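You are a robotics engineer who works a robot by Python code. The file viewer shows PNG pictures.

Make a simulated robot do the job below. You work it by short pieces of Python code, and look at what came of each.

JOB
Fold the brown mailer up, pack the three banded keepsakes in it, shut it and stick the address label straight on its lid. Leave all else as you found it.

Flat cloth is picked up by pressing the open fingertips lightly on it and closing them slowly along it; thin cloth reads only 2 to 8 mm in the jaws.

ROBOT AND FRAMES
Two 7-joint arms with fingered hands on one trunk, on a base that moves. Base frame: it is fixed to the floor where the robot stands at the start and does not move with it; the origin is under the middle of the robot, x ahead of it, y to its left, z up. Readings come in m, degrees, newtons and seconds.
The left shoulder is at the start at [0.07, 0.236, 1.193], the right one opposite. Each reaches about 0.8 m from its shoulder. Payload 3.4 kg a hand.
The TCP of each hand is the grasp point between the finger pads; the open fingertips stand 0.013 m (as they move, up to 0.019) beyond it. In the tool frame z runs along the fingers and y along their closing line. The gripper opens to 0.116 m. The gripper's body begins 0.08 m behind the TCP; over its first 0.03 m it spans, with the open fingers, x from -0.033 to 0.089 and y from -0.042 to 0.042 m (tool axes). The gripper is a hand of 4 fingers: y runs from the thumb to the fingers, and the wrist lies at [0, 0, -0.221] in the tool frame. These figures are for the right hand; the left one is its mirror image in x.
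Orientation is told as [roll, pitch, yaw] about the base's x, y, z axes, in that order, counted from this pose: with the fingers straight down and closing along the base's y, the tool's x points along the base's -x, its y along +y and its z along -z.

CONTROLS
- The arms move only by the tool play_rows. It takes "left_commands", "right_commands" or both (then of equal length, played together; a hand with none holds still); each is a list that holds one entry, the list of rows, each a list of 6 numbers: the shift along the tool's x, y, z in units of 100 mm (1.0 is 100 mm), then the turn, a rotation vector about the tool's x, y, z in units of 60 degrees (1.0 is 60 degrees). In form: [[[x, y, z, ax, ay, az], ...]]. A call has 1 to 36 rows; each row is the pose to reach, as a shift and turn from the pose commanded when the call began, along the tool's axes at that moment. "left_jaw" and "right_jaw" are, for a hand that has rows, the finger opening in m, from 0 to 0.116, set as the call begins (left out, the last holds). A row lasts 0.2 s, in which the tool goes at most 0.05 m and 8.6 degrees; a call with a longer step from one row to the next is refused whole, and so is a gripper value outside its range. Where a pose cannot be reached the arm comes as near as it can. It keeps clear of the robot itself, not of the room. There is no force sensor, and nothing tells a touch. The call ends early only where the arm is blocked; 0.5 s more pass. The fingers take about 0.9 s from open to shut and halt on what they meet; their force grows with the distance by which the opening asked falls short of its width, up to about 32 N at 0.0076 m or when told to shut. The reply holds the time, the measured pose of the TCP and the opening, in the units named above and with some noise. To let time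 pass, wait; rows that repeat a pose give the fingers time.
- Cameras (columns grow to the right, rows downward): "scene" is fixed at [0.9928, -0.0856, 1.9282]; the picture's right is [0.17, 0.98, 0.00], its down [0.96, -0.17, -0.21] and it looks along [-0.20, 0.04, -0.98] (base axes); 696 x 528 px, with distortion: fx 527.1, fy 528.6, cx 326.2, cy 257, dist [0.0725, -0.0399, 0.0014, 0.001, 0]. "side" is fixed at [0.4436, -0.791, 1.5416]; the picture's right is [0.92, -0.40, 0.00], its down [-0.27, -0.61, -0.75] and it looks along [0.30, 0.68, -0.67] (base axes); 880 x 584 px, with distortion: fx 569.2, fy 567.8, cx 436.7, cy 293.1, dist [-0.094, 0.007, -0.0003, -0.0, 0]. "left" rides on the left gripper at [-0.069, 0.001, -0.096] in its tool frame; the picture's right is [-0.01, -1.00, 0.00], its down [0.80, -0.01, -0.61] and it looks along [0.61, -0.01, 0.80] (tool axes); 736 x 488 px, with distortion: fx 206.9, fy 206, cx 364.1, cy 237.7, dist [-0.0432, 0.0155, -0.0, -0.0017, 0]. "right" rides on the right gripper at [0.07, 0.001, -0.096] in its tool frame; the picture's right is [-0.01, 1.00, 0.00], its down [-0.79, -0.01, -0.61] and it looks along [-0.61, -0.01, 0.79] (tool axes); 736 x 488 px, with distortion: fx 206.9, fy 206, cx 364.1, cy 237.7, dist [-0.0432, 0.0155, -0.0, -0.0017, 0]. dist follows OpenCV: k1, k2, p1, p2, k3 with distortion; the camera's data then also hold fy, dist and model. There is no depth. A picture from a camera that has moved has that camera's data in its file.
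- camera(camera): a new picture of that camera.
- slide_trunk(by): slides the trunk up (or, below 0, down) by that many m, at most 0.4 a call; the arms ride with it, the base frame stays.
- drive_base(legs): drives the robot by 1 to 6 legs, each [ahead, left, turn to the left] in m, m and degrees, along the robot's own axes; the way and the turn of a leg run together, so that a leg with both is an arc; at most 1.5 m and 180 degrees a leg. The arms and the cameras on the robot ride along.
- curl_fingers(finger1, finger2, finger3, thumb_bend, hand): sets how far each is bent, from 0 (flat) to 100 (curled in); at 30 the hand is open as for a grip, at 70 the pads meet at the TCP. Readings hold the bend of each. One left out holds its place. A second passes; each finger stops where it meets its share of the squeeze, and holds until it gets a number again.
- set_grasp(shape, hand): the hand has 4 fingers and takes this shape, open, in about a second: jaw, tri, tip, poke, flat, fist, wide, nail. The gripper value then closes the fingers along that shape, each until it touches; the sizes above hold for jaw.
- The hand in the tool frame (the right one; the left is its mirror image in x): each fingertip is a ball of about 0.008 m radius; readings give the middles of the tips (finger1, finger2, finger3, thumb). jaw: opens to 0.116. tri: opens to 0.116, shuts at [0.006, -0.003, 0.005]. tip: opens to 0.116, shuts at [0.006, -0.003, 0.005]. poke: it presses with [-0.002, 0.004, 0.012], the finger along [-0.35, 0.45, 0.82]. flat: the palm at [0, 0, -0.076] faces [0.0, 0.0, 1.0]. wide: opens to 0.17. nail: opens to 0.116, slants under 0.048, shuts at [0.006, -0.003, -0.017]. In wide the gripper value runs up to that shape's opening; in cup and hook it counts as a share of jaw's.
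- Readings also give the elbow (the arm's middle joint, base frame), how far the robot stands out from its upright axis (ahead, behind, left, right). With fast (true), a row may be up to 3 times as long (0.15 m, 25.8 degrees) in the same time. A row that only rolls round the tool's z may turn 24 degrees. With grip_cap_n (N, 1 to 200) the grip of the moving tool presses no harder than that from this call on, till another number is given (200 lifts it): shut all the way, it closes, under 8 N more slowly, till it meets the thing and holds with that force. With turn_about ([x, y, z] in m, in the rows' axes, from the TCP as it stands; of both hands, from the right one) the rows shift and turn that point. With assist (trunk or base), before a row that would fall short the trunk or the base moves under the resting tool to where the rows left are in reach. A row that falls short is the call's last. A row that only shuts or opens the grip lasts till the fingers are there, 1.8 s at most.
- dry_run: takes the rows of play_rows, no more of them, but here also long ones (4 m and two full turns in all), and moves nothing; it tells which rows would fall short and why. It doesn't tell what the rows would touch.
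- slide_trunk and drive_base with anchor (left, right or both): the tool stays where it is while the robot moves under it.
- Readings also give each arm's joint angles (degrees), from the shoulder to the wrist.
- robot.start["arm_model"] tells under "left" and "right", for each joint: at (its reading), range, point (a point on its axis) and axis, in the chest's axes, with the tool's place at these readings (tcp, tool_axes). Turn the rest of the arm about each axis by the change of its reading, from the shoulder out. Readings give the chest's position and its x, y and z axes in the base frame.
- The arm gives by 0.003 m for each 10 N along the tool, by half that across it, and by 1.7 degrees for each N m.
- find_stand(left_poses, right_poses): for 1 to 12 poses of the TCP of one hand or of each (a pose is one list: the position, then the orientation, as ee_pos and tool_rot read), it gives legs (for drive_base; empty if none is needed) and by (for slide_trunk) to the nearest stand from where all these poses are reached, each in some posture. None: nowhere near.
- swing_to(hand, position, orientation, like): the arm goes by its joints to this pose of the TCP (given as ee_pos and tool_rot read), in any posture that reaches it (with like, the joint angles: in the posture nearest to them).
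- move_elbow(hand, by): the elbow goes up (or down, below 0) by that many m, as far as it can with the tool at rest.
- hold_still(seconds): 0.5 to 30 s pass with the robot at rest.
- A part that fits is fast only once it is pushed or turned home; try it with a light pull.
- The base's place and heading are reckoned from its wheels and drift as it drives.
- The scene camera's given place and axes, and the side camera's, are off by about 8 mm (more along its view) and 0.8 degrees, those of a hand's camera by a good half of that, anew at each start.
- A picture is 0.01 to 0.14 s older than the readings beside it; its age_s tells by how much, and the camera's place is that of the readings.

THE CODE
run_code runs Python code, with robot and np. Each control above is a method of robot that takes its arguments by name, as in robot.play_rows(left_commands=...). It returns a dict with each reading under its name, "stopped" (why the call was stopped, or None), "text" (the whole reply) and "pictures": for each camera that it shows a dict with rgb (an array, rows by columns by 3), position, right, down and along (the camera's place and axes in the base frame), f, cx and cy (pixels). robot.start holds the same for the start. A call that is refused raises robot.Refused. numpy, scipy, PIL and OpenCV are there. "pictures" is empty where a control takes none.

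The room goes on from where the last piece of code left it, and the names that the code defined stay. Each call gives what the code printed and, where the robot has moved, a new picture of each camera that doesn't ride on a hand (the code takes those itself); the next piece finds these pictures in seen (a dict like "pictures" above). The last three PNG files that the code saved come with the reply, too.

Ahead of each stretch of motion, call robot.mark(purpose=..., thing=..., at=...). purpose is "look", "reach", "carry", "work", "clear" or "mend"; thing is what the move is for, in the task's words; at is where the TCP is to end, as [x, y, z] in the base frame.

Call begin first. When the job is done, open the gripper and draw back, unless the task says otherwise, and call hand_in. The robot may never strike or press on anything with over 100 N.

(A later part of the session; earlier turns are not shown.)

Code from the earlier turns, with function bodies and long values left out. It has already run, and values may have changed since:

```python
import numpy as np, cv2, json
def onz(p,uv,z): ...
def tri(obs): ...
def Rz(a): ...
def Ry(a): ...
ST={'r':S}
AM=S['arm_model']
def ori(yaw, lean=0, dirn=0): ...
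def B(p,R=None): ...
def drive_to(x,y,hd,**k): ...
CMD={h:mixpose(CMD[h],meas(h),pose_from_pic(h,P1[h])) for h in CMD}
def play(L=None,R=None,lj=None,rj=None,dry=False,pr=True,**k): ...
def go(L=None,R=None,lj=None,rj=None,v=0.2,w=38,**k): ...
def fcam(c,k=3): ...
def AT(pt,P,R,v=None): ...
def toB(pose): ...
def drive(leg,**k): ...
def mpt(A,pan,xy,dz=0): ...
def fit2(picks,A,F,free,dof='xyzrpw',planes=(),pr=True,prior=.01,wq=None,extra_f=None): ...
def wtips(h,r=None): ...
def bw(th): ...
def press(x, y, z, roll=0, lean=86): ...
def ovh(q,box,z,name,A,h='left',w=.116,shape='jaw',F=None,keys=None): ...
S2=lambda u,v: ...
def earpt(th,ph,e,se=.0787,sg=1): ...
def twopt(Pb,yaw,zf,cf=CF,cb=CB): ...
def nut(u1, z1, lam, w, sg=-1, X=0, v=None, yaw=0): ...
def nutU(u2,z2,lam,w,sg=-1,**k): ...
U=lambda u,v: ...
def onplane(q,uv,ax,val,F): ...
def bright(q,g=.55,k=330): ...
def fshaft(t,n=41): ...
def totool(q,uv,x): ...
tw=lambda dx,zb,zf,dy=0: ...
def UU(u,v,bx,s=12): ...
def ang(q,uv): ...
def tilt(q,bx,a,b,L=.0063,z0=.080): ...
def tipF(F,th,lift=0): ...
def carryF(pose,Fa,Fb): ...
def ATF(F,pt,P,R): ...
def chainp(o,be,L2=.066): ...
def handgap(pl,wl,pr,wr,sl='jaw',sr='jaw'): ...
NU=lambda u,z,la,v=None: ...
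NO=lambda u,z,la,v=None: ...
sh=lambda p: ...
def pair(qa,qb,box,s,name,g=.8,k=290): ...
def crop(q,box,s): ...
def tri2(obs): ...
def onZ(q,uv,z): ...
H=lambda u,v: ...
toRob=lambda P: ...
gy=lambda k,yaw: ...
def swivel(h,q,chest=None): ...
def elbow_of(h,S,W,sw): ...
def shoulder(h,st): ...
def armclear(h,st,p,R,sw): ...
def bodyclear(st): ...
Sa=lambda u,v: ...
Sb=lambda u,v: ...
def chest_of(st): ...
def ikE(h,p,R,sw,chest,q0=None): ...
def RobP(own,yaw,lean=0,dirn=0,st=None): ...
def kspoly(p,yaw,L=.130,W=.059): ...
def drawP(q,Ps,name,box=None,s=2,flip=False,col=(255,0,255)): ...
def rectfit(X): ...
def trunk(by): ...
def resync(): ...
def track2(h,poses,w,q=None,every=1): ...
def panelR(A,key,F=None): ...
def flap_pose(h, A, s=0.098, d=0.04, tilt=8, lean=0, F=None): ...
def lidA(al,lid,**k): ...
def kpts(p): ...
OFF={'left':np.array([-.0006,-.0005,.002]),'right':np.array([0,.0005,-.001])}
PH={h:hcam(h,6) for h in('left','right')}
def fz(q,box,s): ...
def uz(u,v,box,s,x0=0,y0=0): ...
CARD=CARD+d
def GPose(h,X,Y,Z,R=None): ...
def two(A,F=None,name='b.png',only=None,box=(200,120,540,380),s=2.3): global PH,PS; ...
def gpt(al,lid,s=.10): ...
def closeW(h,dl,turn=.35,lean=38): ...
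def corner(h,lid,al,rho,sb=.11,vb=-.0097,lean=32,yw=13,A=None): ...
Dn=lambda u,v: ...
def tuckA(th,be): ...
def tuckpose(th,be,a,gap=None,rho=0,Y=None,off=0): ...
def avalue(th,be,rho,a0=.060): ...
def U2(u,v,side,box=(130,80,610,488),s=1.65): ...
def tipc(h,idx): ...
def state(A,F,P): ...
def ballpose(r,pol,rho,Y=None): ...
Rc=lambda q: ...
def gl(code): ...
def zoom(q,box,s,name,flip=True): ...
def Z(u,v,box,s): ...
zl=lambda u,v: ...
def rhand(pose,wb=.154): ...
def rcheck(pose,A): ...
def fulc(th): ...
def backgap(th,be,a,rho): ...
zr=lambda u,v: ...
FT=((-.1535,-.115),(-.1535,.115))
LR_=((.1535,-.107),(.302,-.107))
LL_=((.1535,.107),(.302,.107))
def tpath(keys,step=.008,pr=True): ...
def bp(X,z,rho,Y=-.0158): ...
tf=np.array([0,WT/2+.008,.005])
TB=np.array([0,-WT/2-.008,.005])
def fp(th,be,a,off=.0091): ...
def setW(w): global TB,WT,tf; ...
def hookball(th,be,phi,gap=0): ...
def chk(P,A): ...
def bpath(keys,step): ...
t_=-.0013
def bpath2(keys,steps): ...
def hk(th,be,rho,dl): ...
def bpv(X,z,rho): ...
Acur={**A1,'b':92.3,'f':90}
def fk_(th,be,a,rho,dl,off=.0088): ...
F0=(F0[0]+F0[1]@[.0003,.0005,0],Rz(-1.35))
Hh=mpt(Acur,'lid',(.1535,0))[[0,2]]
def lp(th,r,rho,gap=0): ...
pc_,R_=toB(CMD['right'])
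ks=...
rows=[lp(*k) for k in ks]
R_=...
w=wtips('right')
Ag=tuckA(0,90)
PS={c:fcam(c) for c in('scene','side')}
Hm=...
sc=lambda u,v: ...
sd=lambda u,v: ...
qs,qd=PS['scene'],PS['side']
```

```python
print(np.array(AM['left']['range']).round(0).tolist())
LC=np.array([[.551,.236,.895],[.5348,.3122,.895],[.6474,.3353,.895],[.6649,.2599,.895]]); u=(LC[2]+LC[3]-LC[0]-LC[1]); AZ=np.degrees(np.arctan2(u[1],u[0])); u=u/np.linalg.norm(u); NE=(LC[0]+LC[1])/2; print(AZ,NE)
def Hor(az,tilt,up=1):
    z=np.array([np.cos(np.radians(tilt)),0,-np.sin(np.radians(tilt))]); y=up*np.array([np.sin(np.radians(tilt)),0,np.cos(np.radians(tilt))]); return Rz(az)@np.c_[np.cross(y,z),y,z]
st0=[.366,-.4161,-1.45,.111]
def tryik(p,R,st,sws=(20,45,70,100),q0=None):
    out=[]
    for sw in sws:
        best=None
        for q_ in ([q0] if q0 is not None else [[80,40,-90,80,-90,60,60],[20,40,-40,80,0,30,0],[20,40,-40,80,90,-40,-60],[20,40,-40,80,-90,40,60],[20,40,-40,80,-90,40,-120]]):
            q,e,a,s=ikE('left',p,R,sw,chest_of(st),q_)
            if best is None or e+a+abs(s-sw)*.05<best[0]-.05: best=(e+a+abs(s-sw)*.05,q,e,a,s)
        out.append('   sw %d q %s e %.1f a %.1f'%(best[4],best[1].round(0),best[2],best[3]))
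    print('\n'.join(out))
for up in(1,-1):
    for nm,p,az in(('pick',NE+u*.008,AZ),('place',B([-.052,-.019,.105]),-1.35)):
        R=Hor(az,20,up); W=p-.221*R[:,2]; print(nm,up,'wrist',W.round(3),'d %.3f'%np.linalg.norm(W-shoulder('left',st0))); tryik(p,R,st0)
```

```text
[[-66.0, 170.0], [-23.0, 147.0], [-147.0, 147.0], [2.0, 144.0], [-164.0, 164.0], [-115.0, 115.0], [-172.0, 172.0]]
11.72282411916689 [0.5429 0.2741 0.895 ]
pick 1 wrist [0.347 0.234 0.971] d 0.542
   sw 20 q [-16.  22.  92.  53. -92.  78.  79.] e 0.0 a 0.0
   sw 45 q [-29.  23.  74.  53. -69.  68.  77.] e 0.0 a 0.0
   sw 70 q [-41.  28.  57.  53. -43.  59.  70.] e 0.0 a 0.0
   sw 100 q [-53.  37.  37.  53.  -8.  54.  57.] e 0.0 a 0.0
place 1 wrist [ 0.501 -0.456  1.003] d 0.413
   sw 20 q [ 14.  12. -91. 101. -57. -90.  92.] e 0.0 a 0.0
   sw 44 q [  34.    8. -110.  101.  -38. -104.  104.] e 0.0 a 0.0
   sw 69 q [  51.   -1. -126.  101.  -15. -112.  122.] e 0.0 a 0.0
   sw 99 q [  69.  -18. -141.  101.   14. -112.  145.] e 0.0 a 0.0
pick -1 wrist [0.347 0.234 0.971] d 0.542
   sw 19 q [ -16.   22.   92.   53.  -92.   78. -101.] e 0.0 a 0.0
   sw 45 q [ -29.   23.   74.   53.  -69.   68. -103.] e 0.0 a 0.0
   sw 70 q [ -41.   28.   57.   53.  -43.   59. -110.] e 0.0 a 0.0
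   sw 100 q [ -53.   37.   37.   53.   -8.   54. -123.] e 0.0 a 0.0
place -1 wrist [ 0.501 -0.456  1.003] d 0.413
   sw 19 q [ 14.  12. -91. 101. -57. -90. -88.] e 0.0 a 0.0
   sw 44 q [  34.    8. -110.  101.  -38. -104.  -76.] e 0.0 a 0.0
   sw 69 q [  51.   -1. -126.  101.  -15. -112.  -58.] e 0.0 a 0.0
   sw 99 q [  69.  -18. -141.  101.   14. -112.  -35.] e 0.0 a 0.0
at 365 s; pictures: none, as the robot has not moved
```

```python
def best(h,p,R,st,sw,q0s):
    o=[ikE(h,p,R,sw,chest_of(st),q) for q in q0s]; return min(o,key=lambda x:x[1]+x[2]+abs(x[3]-sw)*.05)
Ppick=(NE+u*.008,Hor(AZ,22,1)); Pplace=(B([-.045,-.019,.118]),Hor(-1.35,22,1)); Pr=B([.04,-.019,.083],Ry(-15)@ori(90))
for st in([.20,-.416,-1.45,.111],[.15,-.416,-1.45,.111],[.15,-.416,-1.45,.03],[.16,-.34,-1.45,.03],[.16,-.40,8,.03],[.13,-.44,8,.03],[.15,-.45,15,.03]):
    print(st)
    for nm,h,P,q0 in(('pick','left',Ppick,[[-40,30,50,60,-30,55,60],[0,60,0,60,0,55,60]]),('place','left',Pplace,[[60,0,-120,90,0,-90,130]]),('press','right',Pr,[[90,20,-110,90,-90,60,90]])):
        d=np.linalg.norm(P[0]-.221*P[1][:,2]-shoulder(h,st)); print('  %-5s d %.3f'%(nm,d),*['| sw%d %s e%.0f'%(x[3],x[0].round(0).astype(int).tolist(),x[1]+x[2]) for x in(best(h,*P,st,sw,q0) for sw in(50,100))])
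```

```text
[0.2, -0.416, -1.45, 0.111]
  pick  d 0.535 | sw50 [-21, 33, 48, 57, -63, 44, 86] e0 | sw100 [-39, 53, 17, 57, 7, 33, 54] e0
  place d 0.459 | sw49 [36, 10, -85, 87, -32, -76, 93] e0 | sw99 [71, 1, -125, 87, 2, -85, 124] e0
  press d 0.550 | sw50 [55, 0, -61, 49, -144, 74, 42] e0 | sw100 [76, 3, -107, 49, -102, 58, 54] e0
[0.15, -0.416, -1.45, 0.111]
  pick  d 0.544 | sw50 [-15, 37, 40, 52, -61, 39, 86] e0 | sw100 [-27, 58, 4, 52, 12, 30, 53] e0
  place d 0.487 | sw50 [38, 7, -80, 77, -31, -68, 91] e0 | sw100 [70, 1, -121, 77, 1, -76, 121] e0
  press d 0.594 | sw50 [64, -17, -32, 11, -164, 61, 26] e9 | sw100 [64, -17, -32, 11, -164, 61, 26] e9
[0.15, -0.416, -1.45, 0.03]
  pick  d 0.500 | sw50 [-24, 36, 48, 73, -77, 38, 110] e0 | sw99 [-54, 60, 31, 73, 6, 21, 64] e0
  place d 0.445 | sw50 [42, 10, -76, 91, -23, -77, 81] e0 | sw99 [79, 6, -116, 91, 8, -81, 115] e0
  press d 0.574 | sw50 [70, -9, -56, 29, -139, 76, 33] e0 | sw99 [82, -6, -103, 29, -92, 65, 38] e0
[0.16, -0.34, -1.45, 0.03]
  pick  d 0.436 | sw50 [-32, 24, 48, 94, -90, 33, 123] e0 | sw100 [-65, 53, 36, 94, 32, 10, 35] e0
  place d 0.489 | sw50 [46, -5, -80, 76, -23, -79, 85] e0 | sw99 [77, -10, -115, 76, 13, -81, 114] e0
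  press d 0.543 | sw50 [62, 9, -53, 53, -139, 82, 33] e0 | sw100 [84, 13, -103, 53, -96, 64, 43] e0
[0.16, -0.4, 8, 0.03]
  pick  d 0.487 | sw50 [-17, 39, 33, 77, -83, 34, 117] e0 | sw100 [-36, 69, 10, 77, 16, 15, 56] e0
  place d 0.479 | sw49 [45, -4, -82, 80, -22, -72, 81] e0 | sw99 [78, -9, -116, 80, 9, -76, 112] e0
  press d 0.519 | sw50 [57, 17, -51, 64, -141, 87, 43] e0 | sw100 [85, 23, -103, 64, -100, 66, 55] e0
[0.13, -0.44, 8, 0.03]
  pick  d 0.530 | sw49 [-3, 46, 23, 60, -74, 35, 108] e0 | sw99 [-5, 71, -18, 60, 8, 22, 67] e0
  place d 0.477 | sw50 [45, 2, -77, 81, -21, -67, 78] e0 | sw100 [78, -2, -115, 81, 7, -70, 110] e0
  press d 0.561 | sw49 [66, 4, -54, 41, -140, 80, 38] e0 | sw99 [83, 8, -102, 41, -95, 66, 46] e0
[0.15, -0.45, 15, 0.03]
  pick  d 0.539 | sw50 [9, 47, 9, 55, -71, 35, 105] e0 | sw100 [23, 69, -47, 55, 7, 24, 68] e0
  place d 0.480 | sw50 [45, -3, -81, 80, -21, -65, 77] e0 | sw99 [78, -8, -116, 80, 7, -69, 110] e0
  press d 0.517 | sw50 [56, 19, -49, 66, -142, 88, 47] e0 | sw100 [85, 26, -103, 66, -101, 67, 61] e0
at 365 s; pictures: none, as the robot has not moved
```

```python
st=[.205,-.365,-1.45,.111]
for nm,h,P,q0 in(('pick','left',Ppick,[[-40,30,50,60,-30,55,60],[0,60,0,60,0,55,60]]),('place','left',Pplace,[[60,0,-120,90,0,-90,130]]),('press','right',Pr,[[90,20,-110,90,-90,60,90]])):
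    d=np.linalg.norm(P[0]-.221*P[1][:,2]-shoulder(h,st)); print('  %-5s d %.3f'%(nm,d),*['| sw%d %s e%.0f'%(x[3],x[0].round(0).astype(int).tolist(),x[1]+x[2]) for x in(best(h,*P,st,sw,q0) for sw in(50,100))])
pl,Rl=toB(CMD['left']); pr_,Rr=toB(CMD['right'])
Lw=[B(pl+[.004,0,.012],Rl),B(pl+[0,.012,.065],Rl)]; Rw=[B(pr_+[.002,-.002,.02],Rr),B(pr_+[.035,-.035,.06],Rr)]
robot.mark(purpose='clear',thing="brown mailer",at=Rw[-1][0].round(3).tolist())
go(L=Lw,R=Rw,v=.12)
Acur=tuckA(0,90); two(Acur,box=(130,80,610,488),s=1.65,only=['lid','b','f','oR','sR'])
zoom(PH['right'],(230,100,680,488),3,'a.png')
```

```text
pick  d 0.496 | sw50 [-28, 23, 49, 74, -69, 39, 93] e0 | sw99 [-50, 48, 22, 74, 14, 25, 44] e0
  place d 0.489 | sw50 [39, 0, -88, 77, -30, -78, 95] e0 | sw99 [69, -10, -125, 77, 7, -84, 124] e0
  press d 0.530 | sw50 [51, 10, -58, 60, -144, 77, 40] e0 | sw100 [77, 13, -106, 60, -105, 58, 54] e0
left B [0.0998 0.0454 0.1396] err mm [-1.2  0.9  0.1] rot [ 0.2  0.2 -0.2] open 0.115 q [  93.   12. -116.   78.  -82.   66.  -26.]
right B [-0.0606 -0.0489  0.1426] err mm [ 1.8  0.6 -1.7] rot [-0.2  0.2  0. ] open 0.08 q [ 107.   20. -128.  126. -105.   57.  108.]
t 366.5 stopped None
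at 367 s; pictures: scene, side, b.png, c.png, a.png
```

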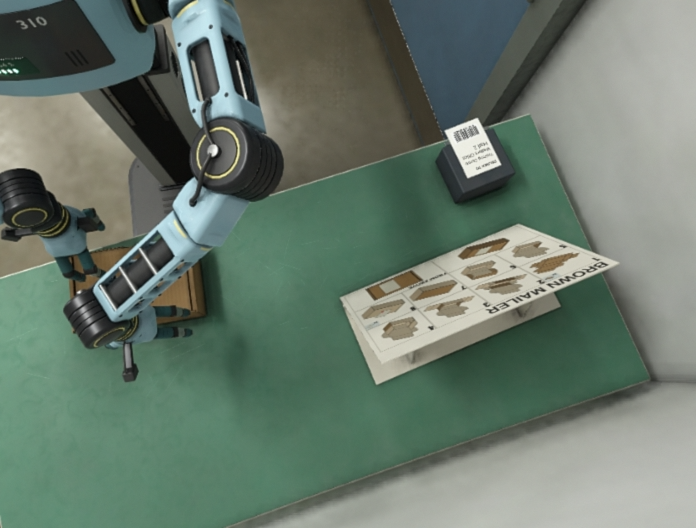

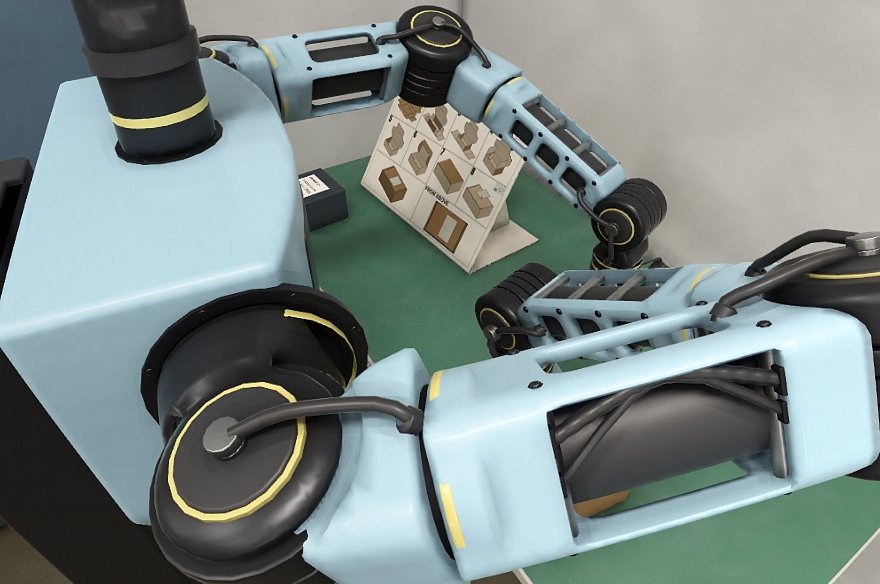

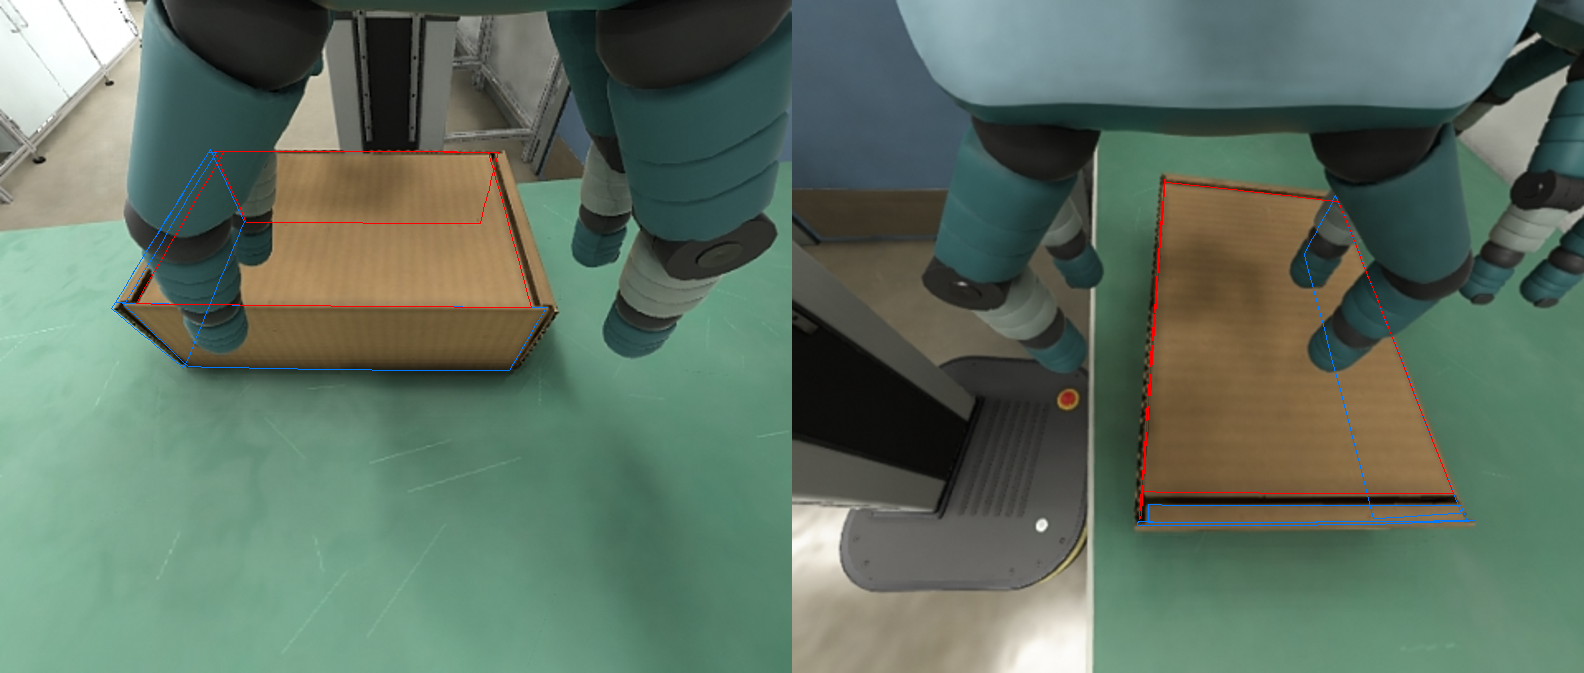

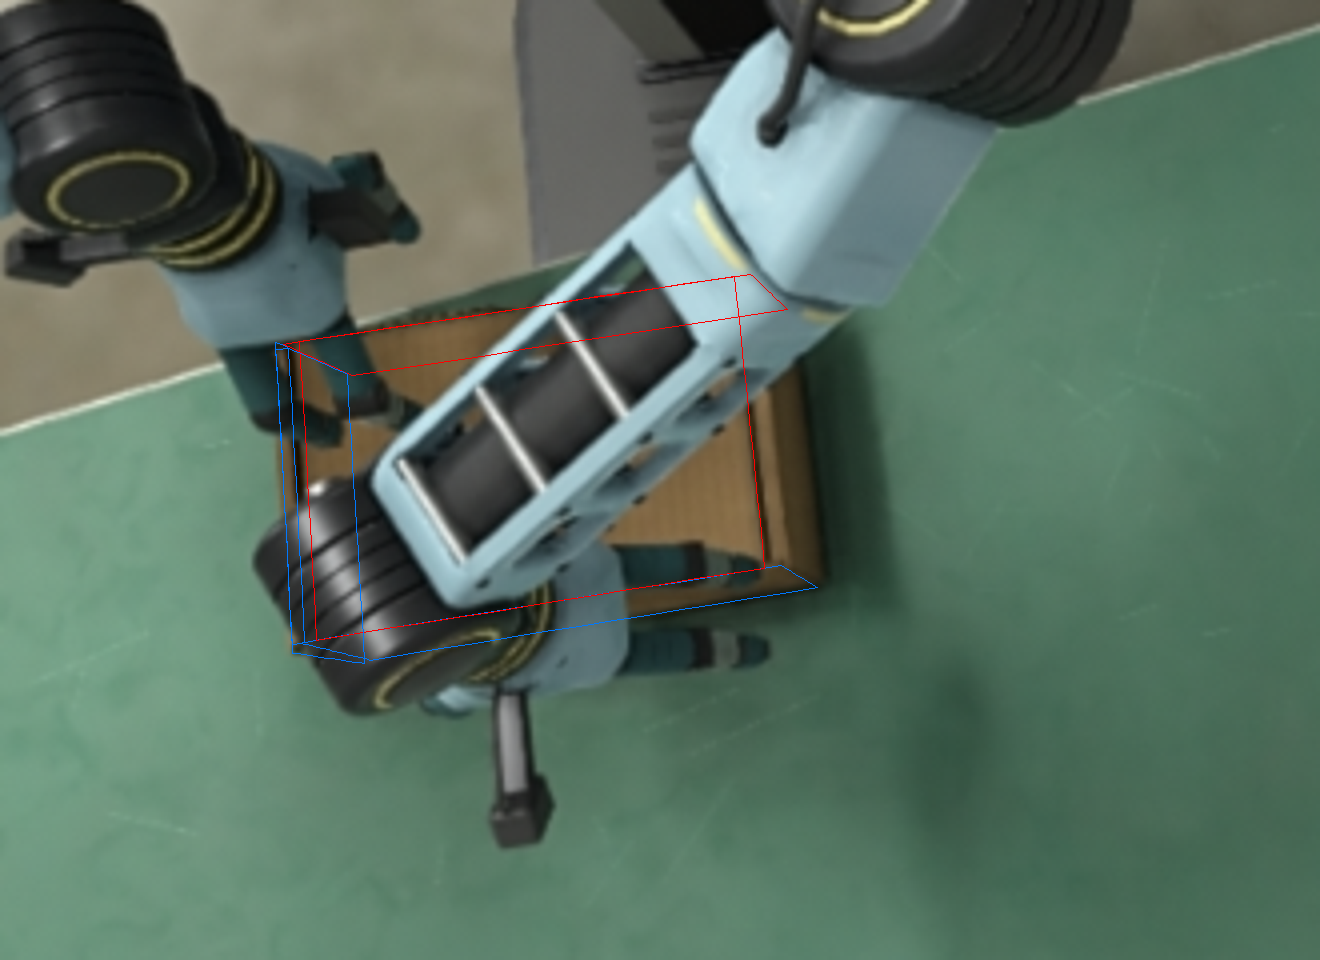

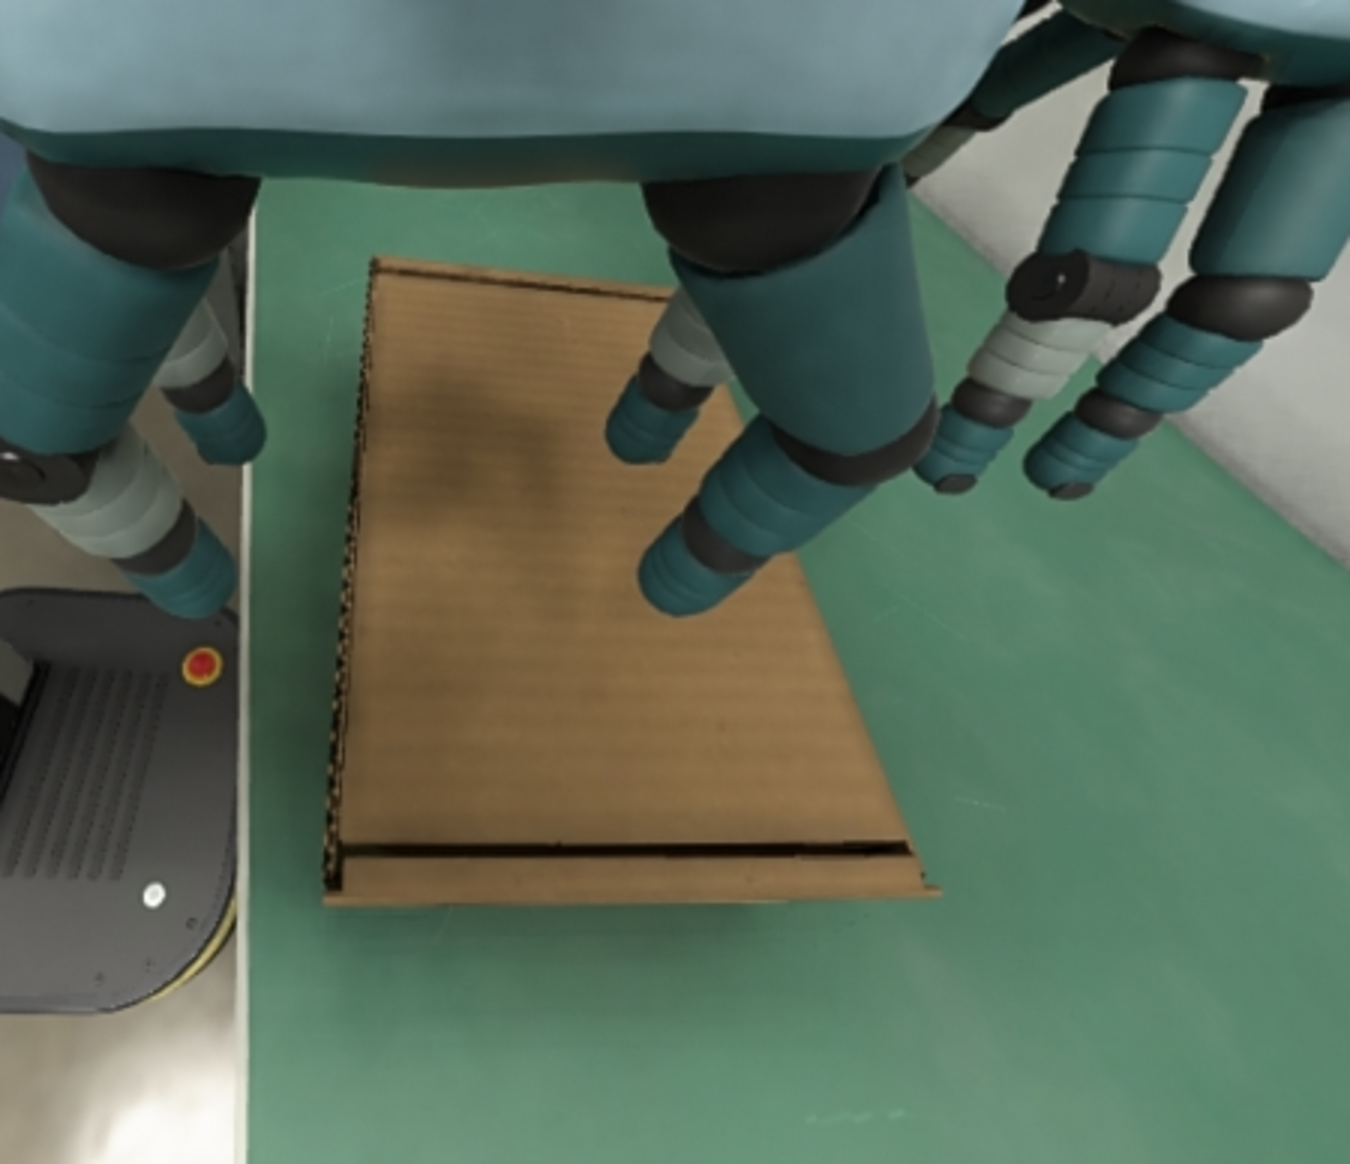

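```python
robot.mark(purpose='reach',thing='address label',at=(NE+u*.008).round(3).tolist())
drive_to(.205,-.365,-1.45)
two(Acur,box=(130,80,610,488),s=1.65,only=['lid','b','f','oR','sR','oL'])
print(ST['r']['robot x, y, heading'],ST['r']['chest position'])
```

```text
[0.366, -0.4161, -1.4] [0.3699, -0.4193, 1.304]
at 367 s; pictures: b.png, a.png, c.png
```

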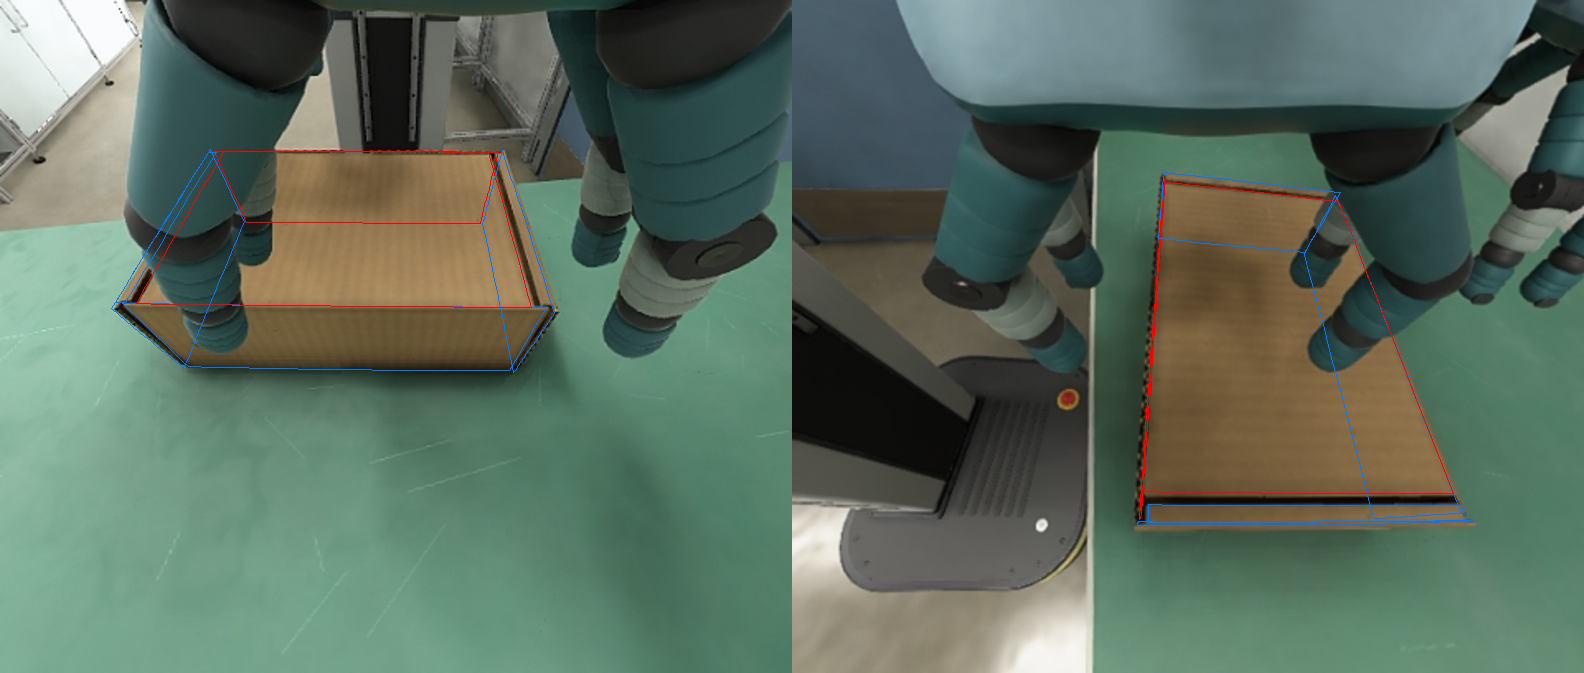

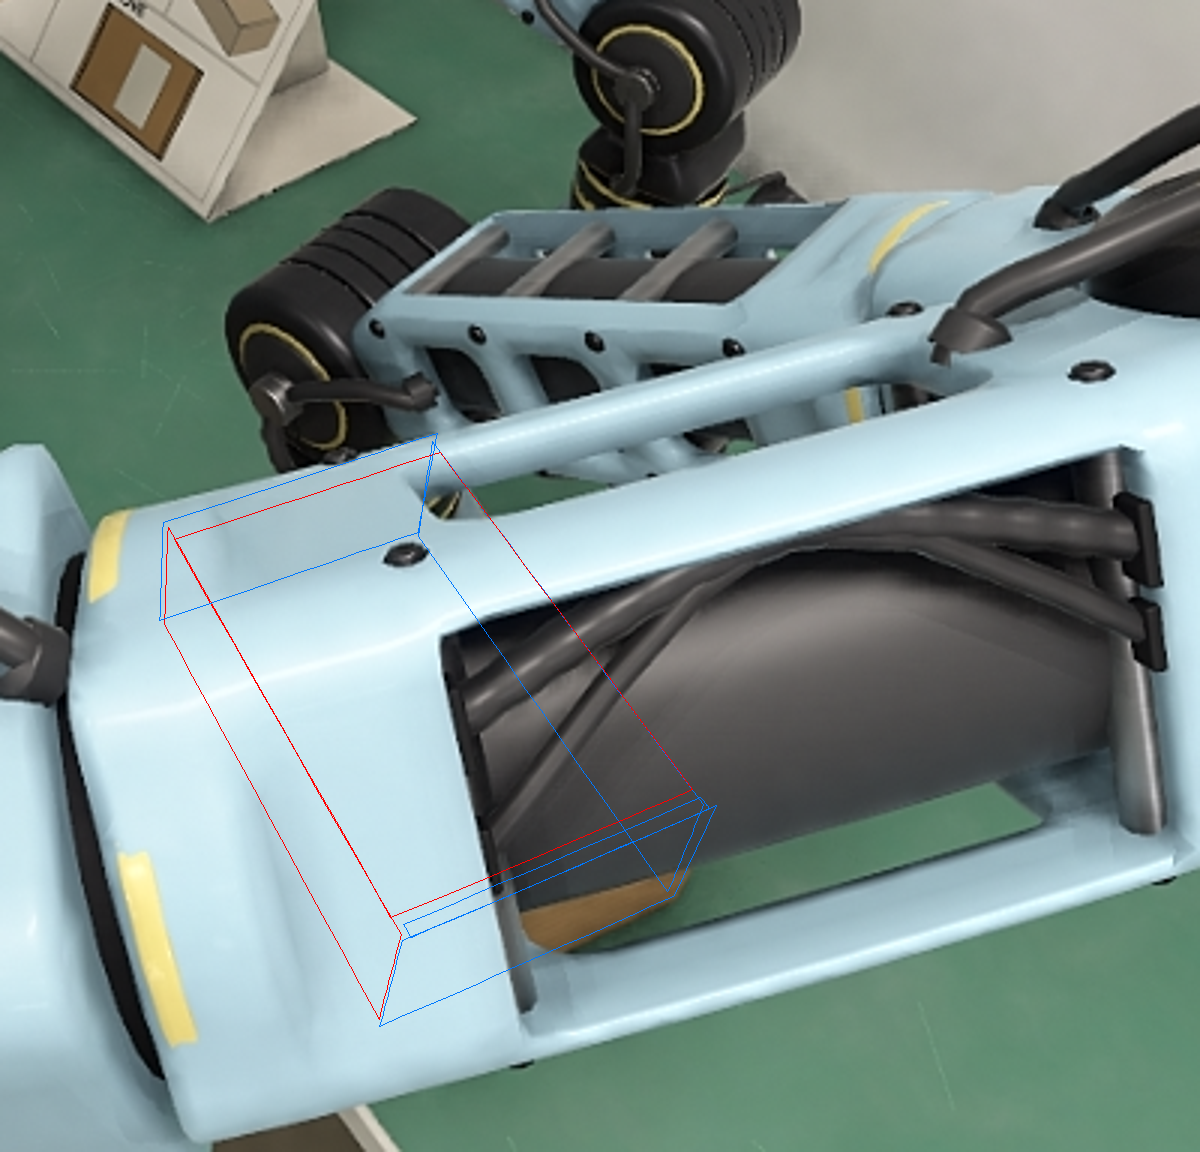

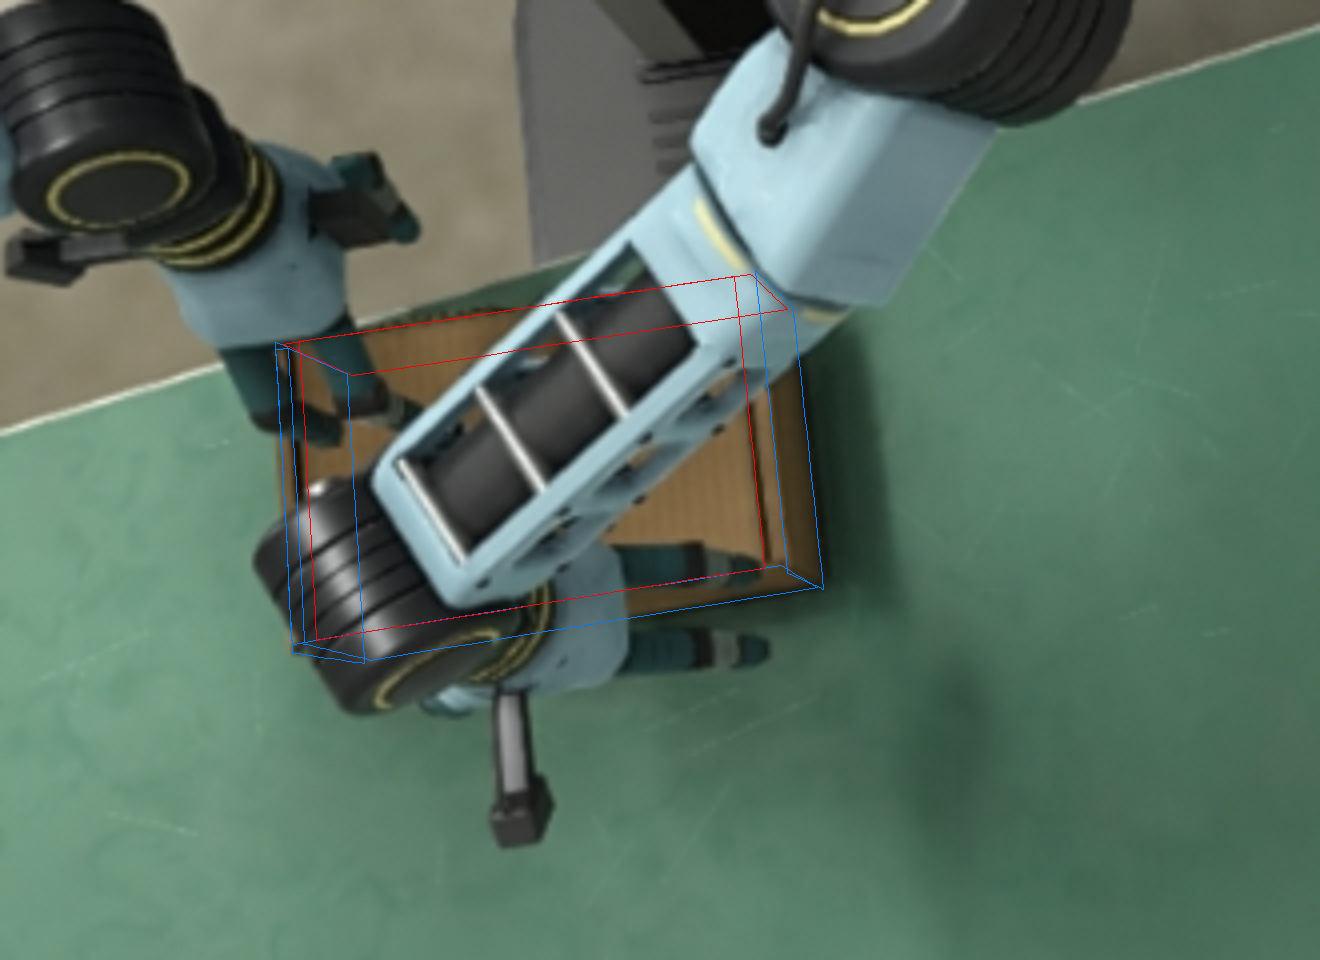

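```python
leg=drive_to(.205,-.365,-1.45); print(leg)
robot.mark(purpose='reach',thing='address label',at=(NE+u*.008).round(3).tolist())
drive(leg)
two(Acur,box=(130,80,610,488),s=1.65,only=['lid','b','f','oR','sR','oL'])
print(ST['r']['robot x, y, heading'],ST['r']['chest position'])
```

```text
[-0.16222098744189306, 0.04708038916669344, -0.050000000000000044]
[ 0.2082 -0.3654 -1.6   ] []
left B [-0.0608  0.0952  0.139 ] err mm [-2.9  5.4 -0.5] rot [ 0.2  0.1 -0.1] open 0.115 q [  92.   12. -116.   78.  -82.   66.  -26.]
right B [-0.2227  0.0012  0.1437] err mm [-1.1  4.9 -0.6] rot [-0.3  0.1  0.1] open 0.0801 q [ 107.   20. -128.  126. -105.   57.  108.]
t 368.5 stopped None
[0.2082, -0.3654, -1.6] [0.21, -0.365, 1.3046]
at 368 s; pictures: scene, side, b.png, a.png, c.png
```

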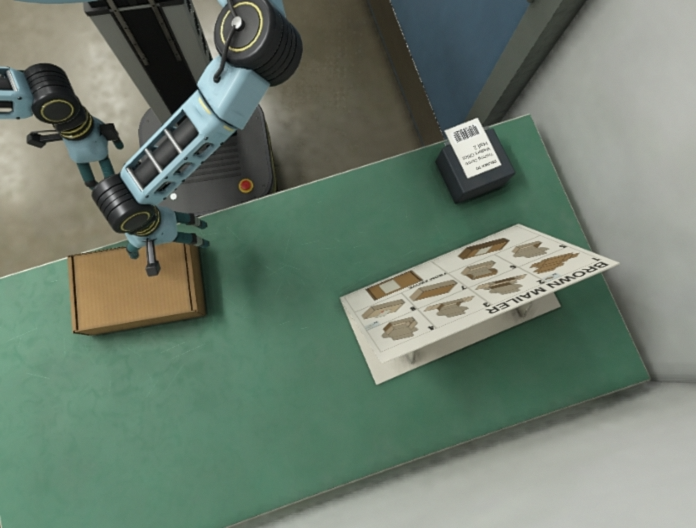

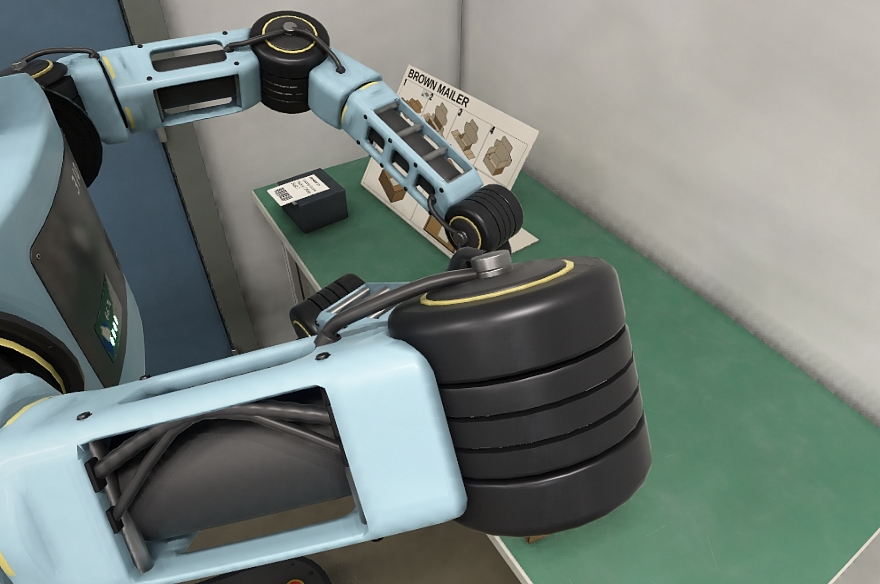

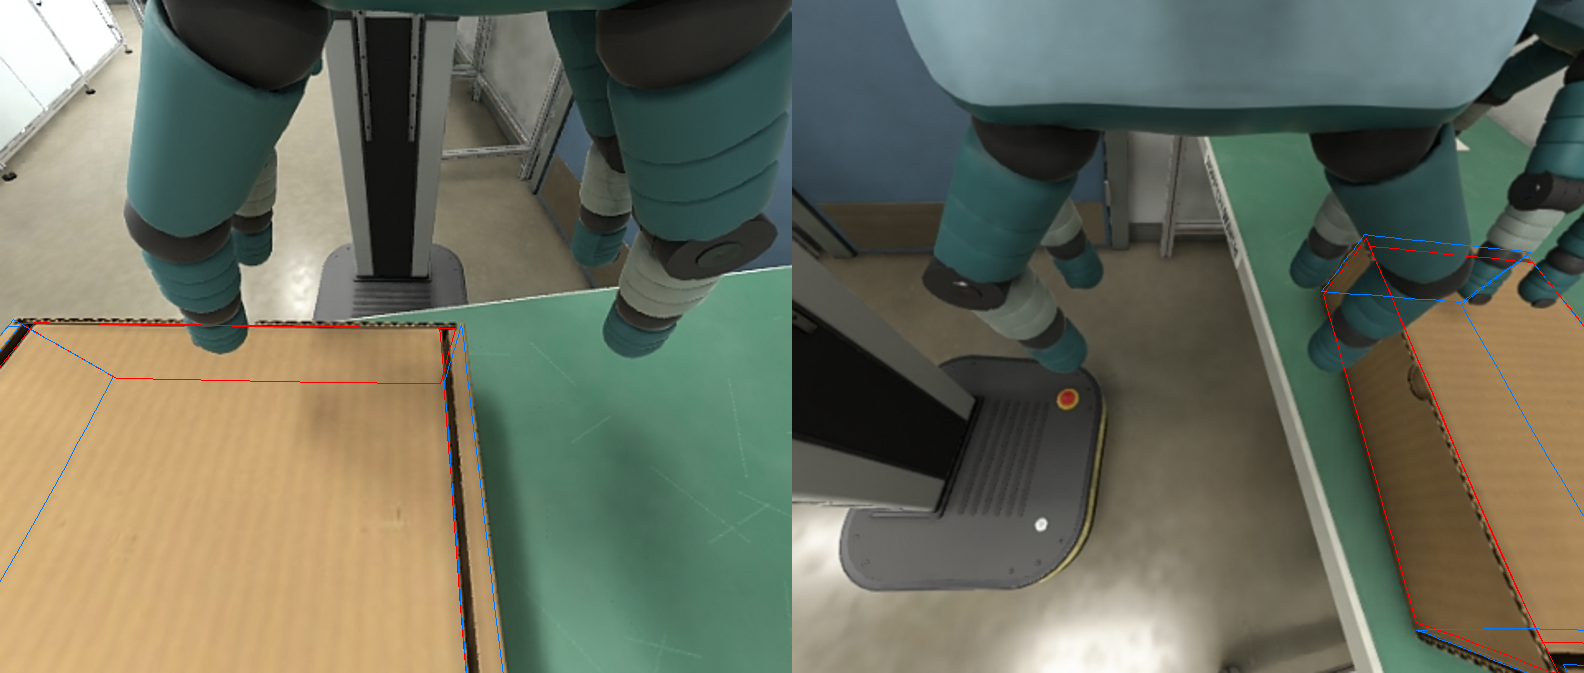

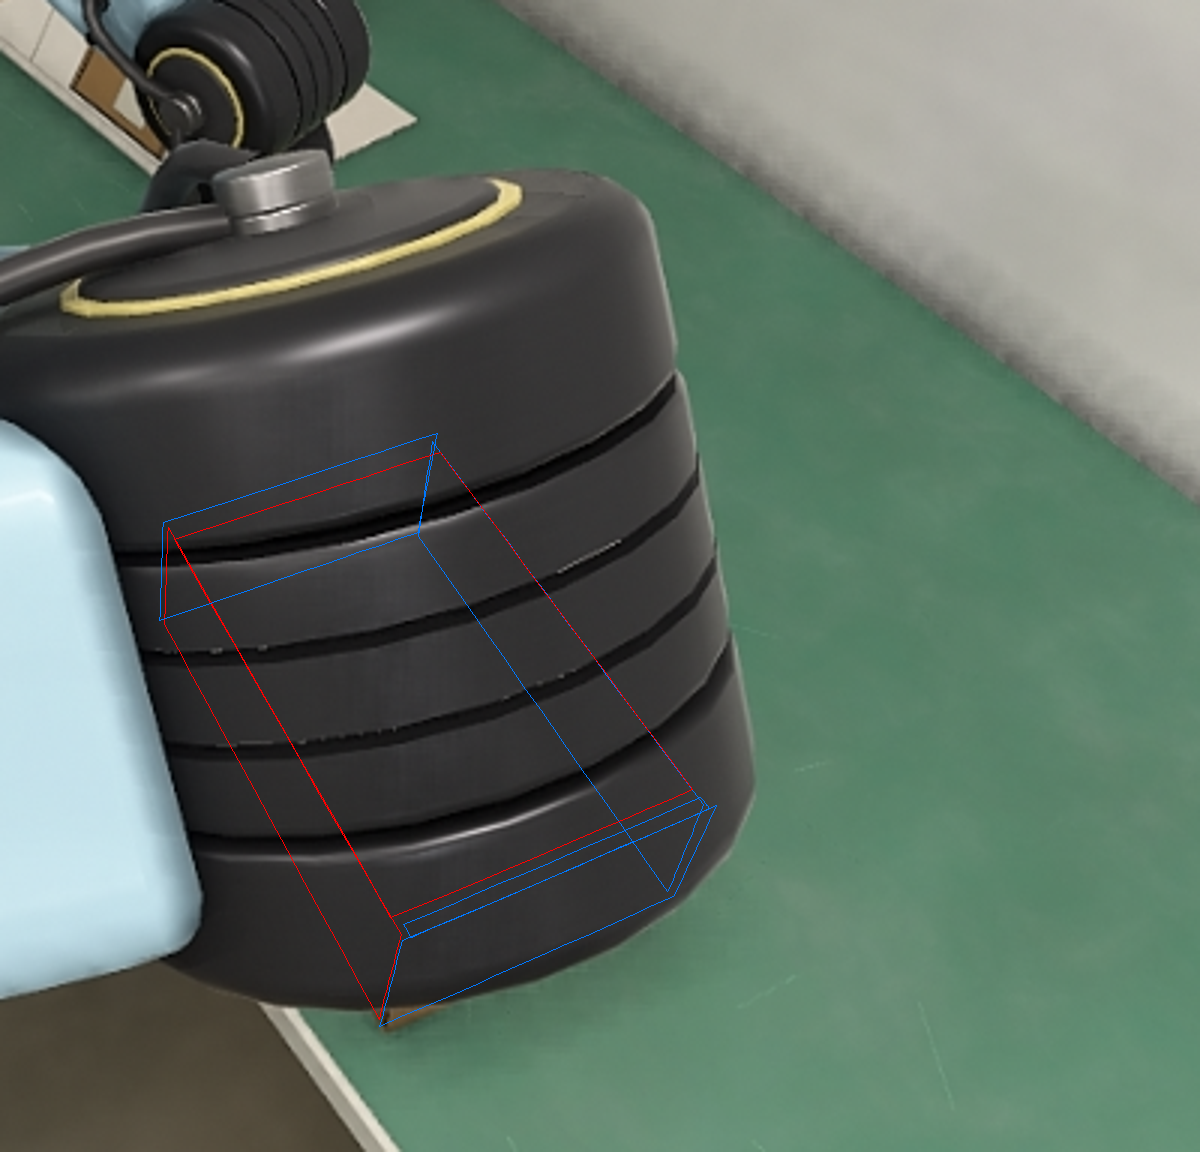

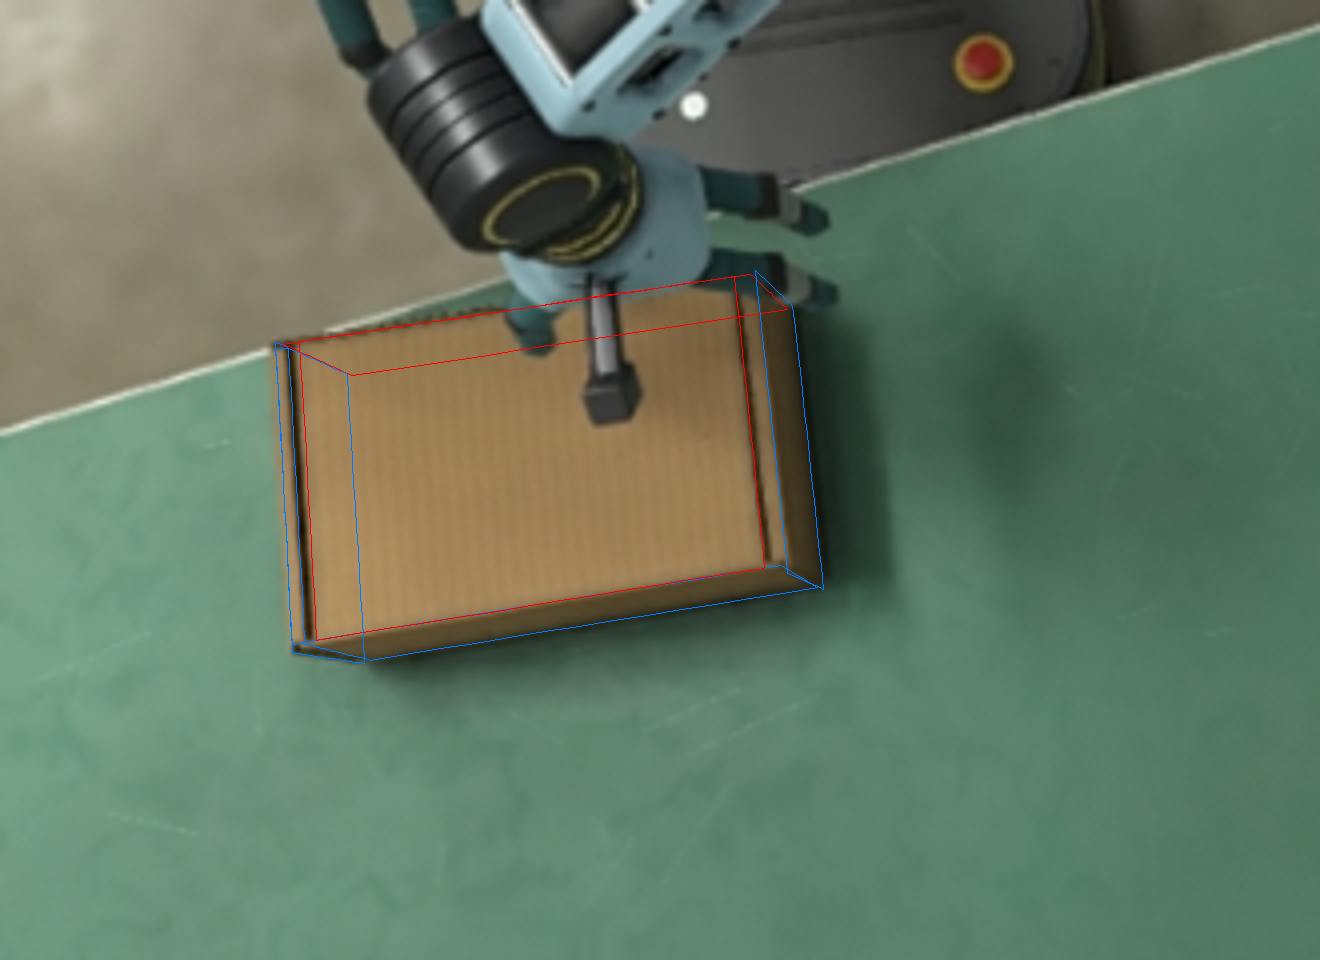

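```python
resync(); print(OFF)
qr,ql=PH['right'],PH['left']
picks=[(ql,U2(60,321,'left'),'f',FT,0),(ql,U2(400,324,'left'),'f',FT,0),(ql,U2(443,330,'left'),'lid',LL_,t_),(ql,U2(466,660,'left'),'lid',LL_,t_),(ql,U2(10,366,'left'),'lid',LR_,t_),
 (qr,U2(1450,430,'right'),'f',FT,0),(qr,U2(1530,620,'right'),'f',FT,0),(qr,U2(1416,631,'right'),'f',(-.0757,-.115),t_),(qr,U2(1570,652,'right'),'lid',LR_,t_)]
F1,A1=fit2(picks,Acur,F0,[],dof='xyw'); print(((F1[0]-F0[0])@F0[1]).round(4))
zoom(PS['side'],(250,155,360,245),11,'a.png',flip=False)
```

```text
{'left': array([-0.0006, -0.0005,  0.002 ]), 'right': array([ 0.    ,  0.0005, -0.001 ])}
pose [ 0.7598 -0.4438  0.8225] [ 0.    0.   -0.67] {} res [1.  0.2 3.4 0.3 3.7 1.3 0.7 3.2 0.7] []
[-0.0011 -0.0005  0.    ]
at 368 s; pictures: a.png
```

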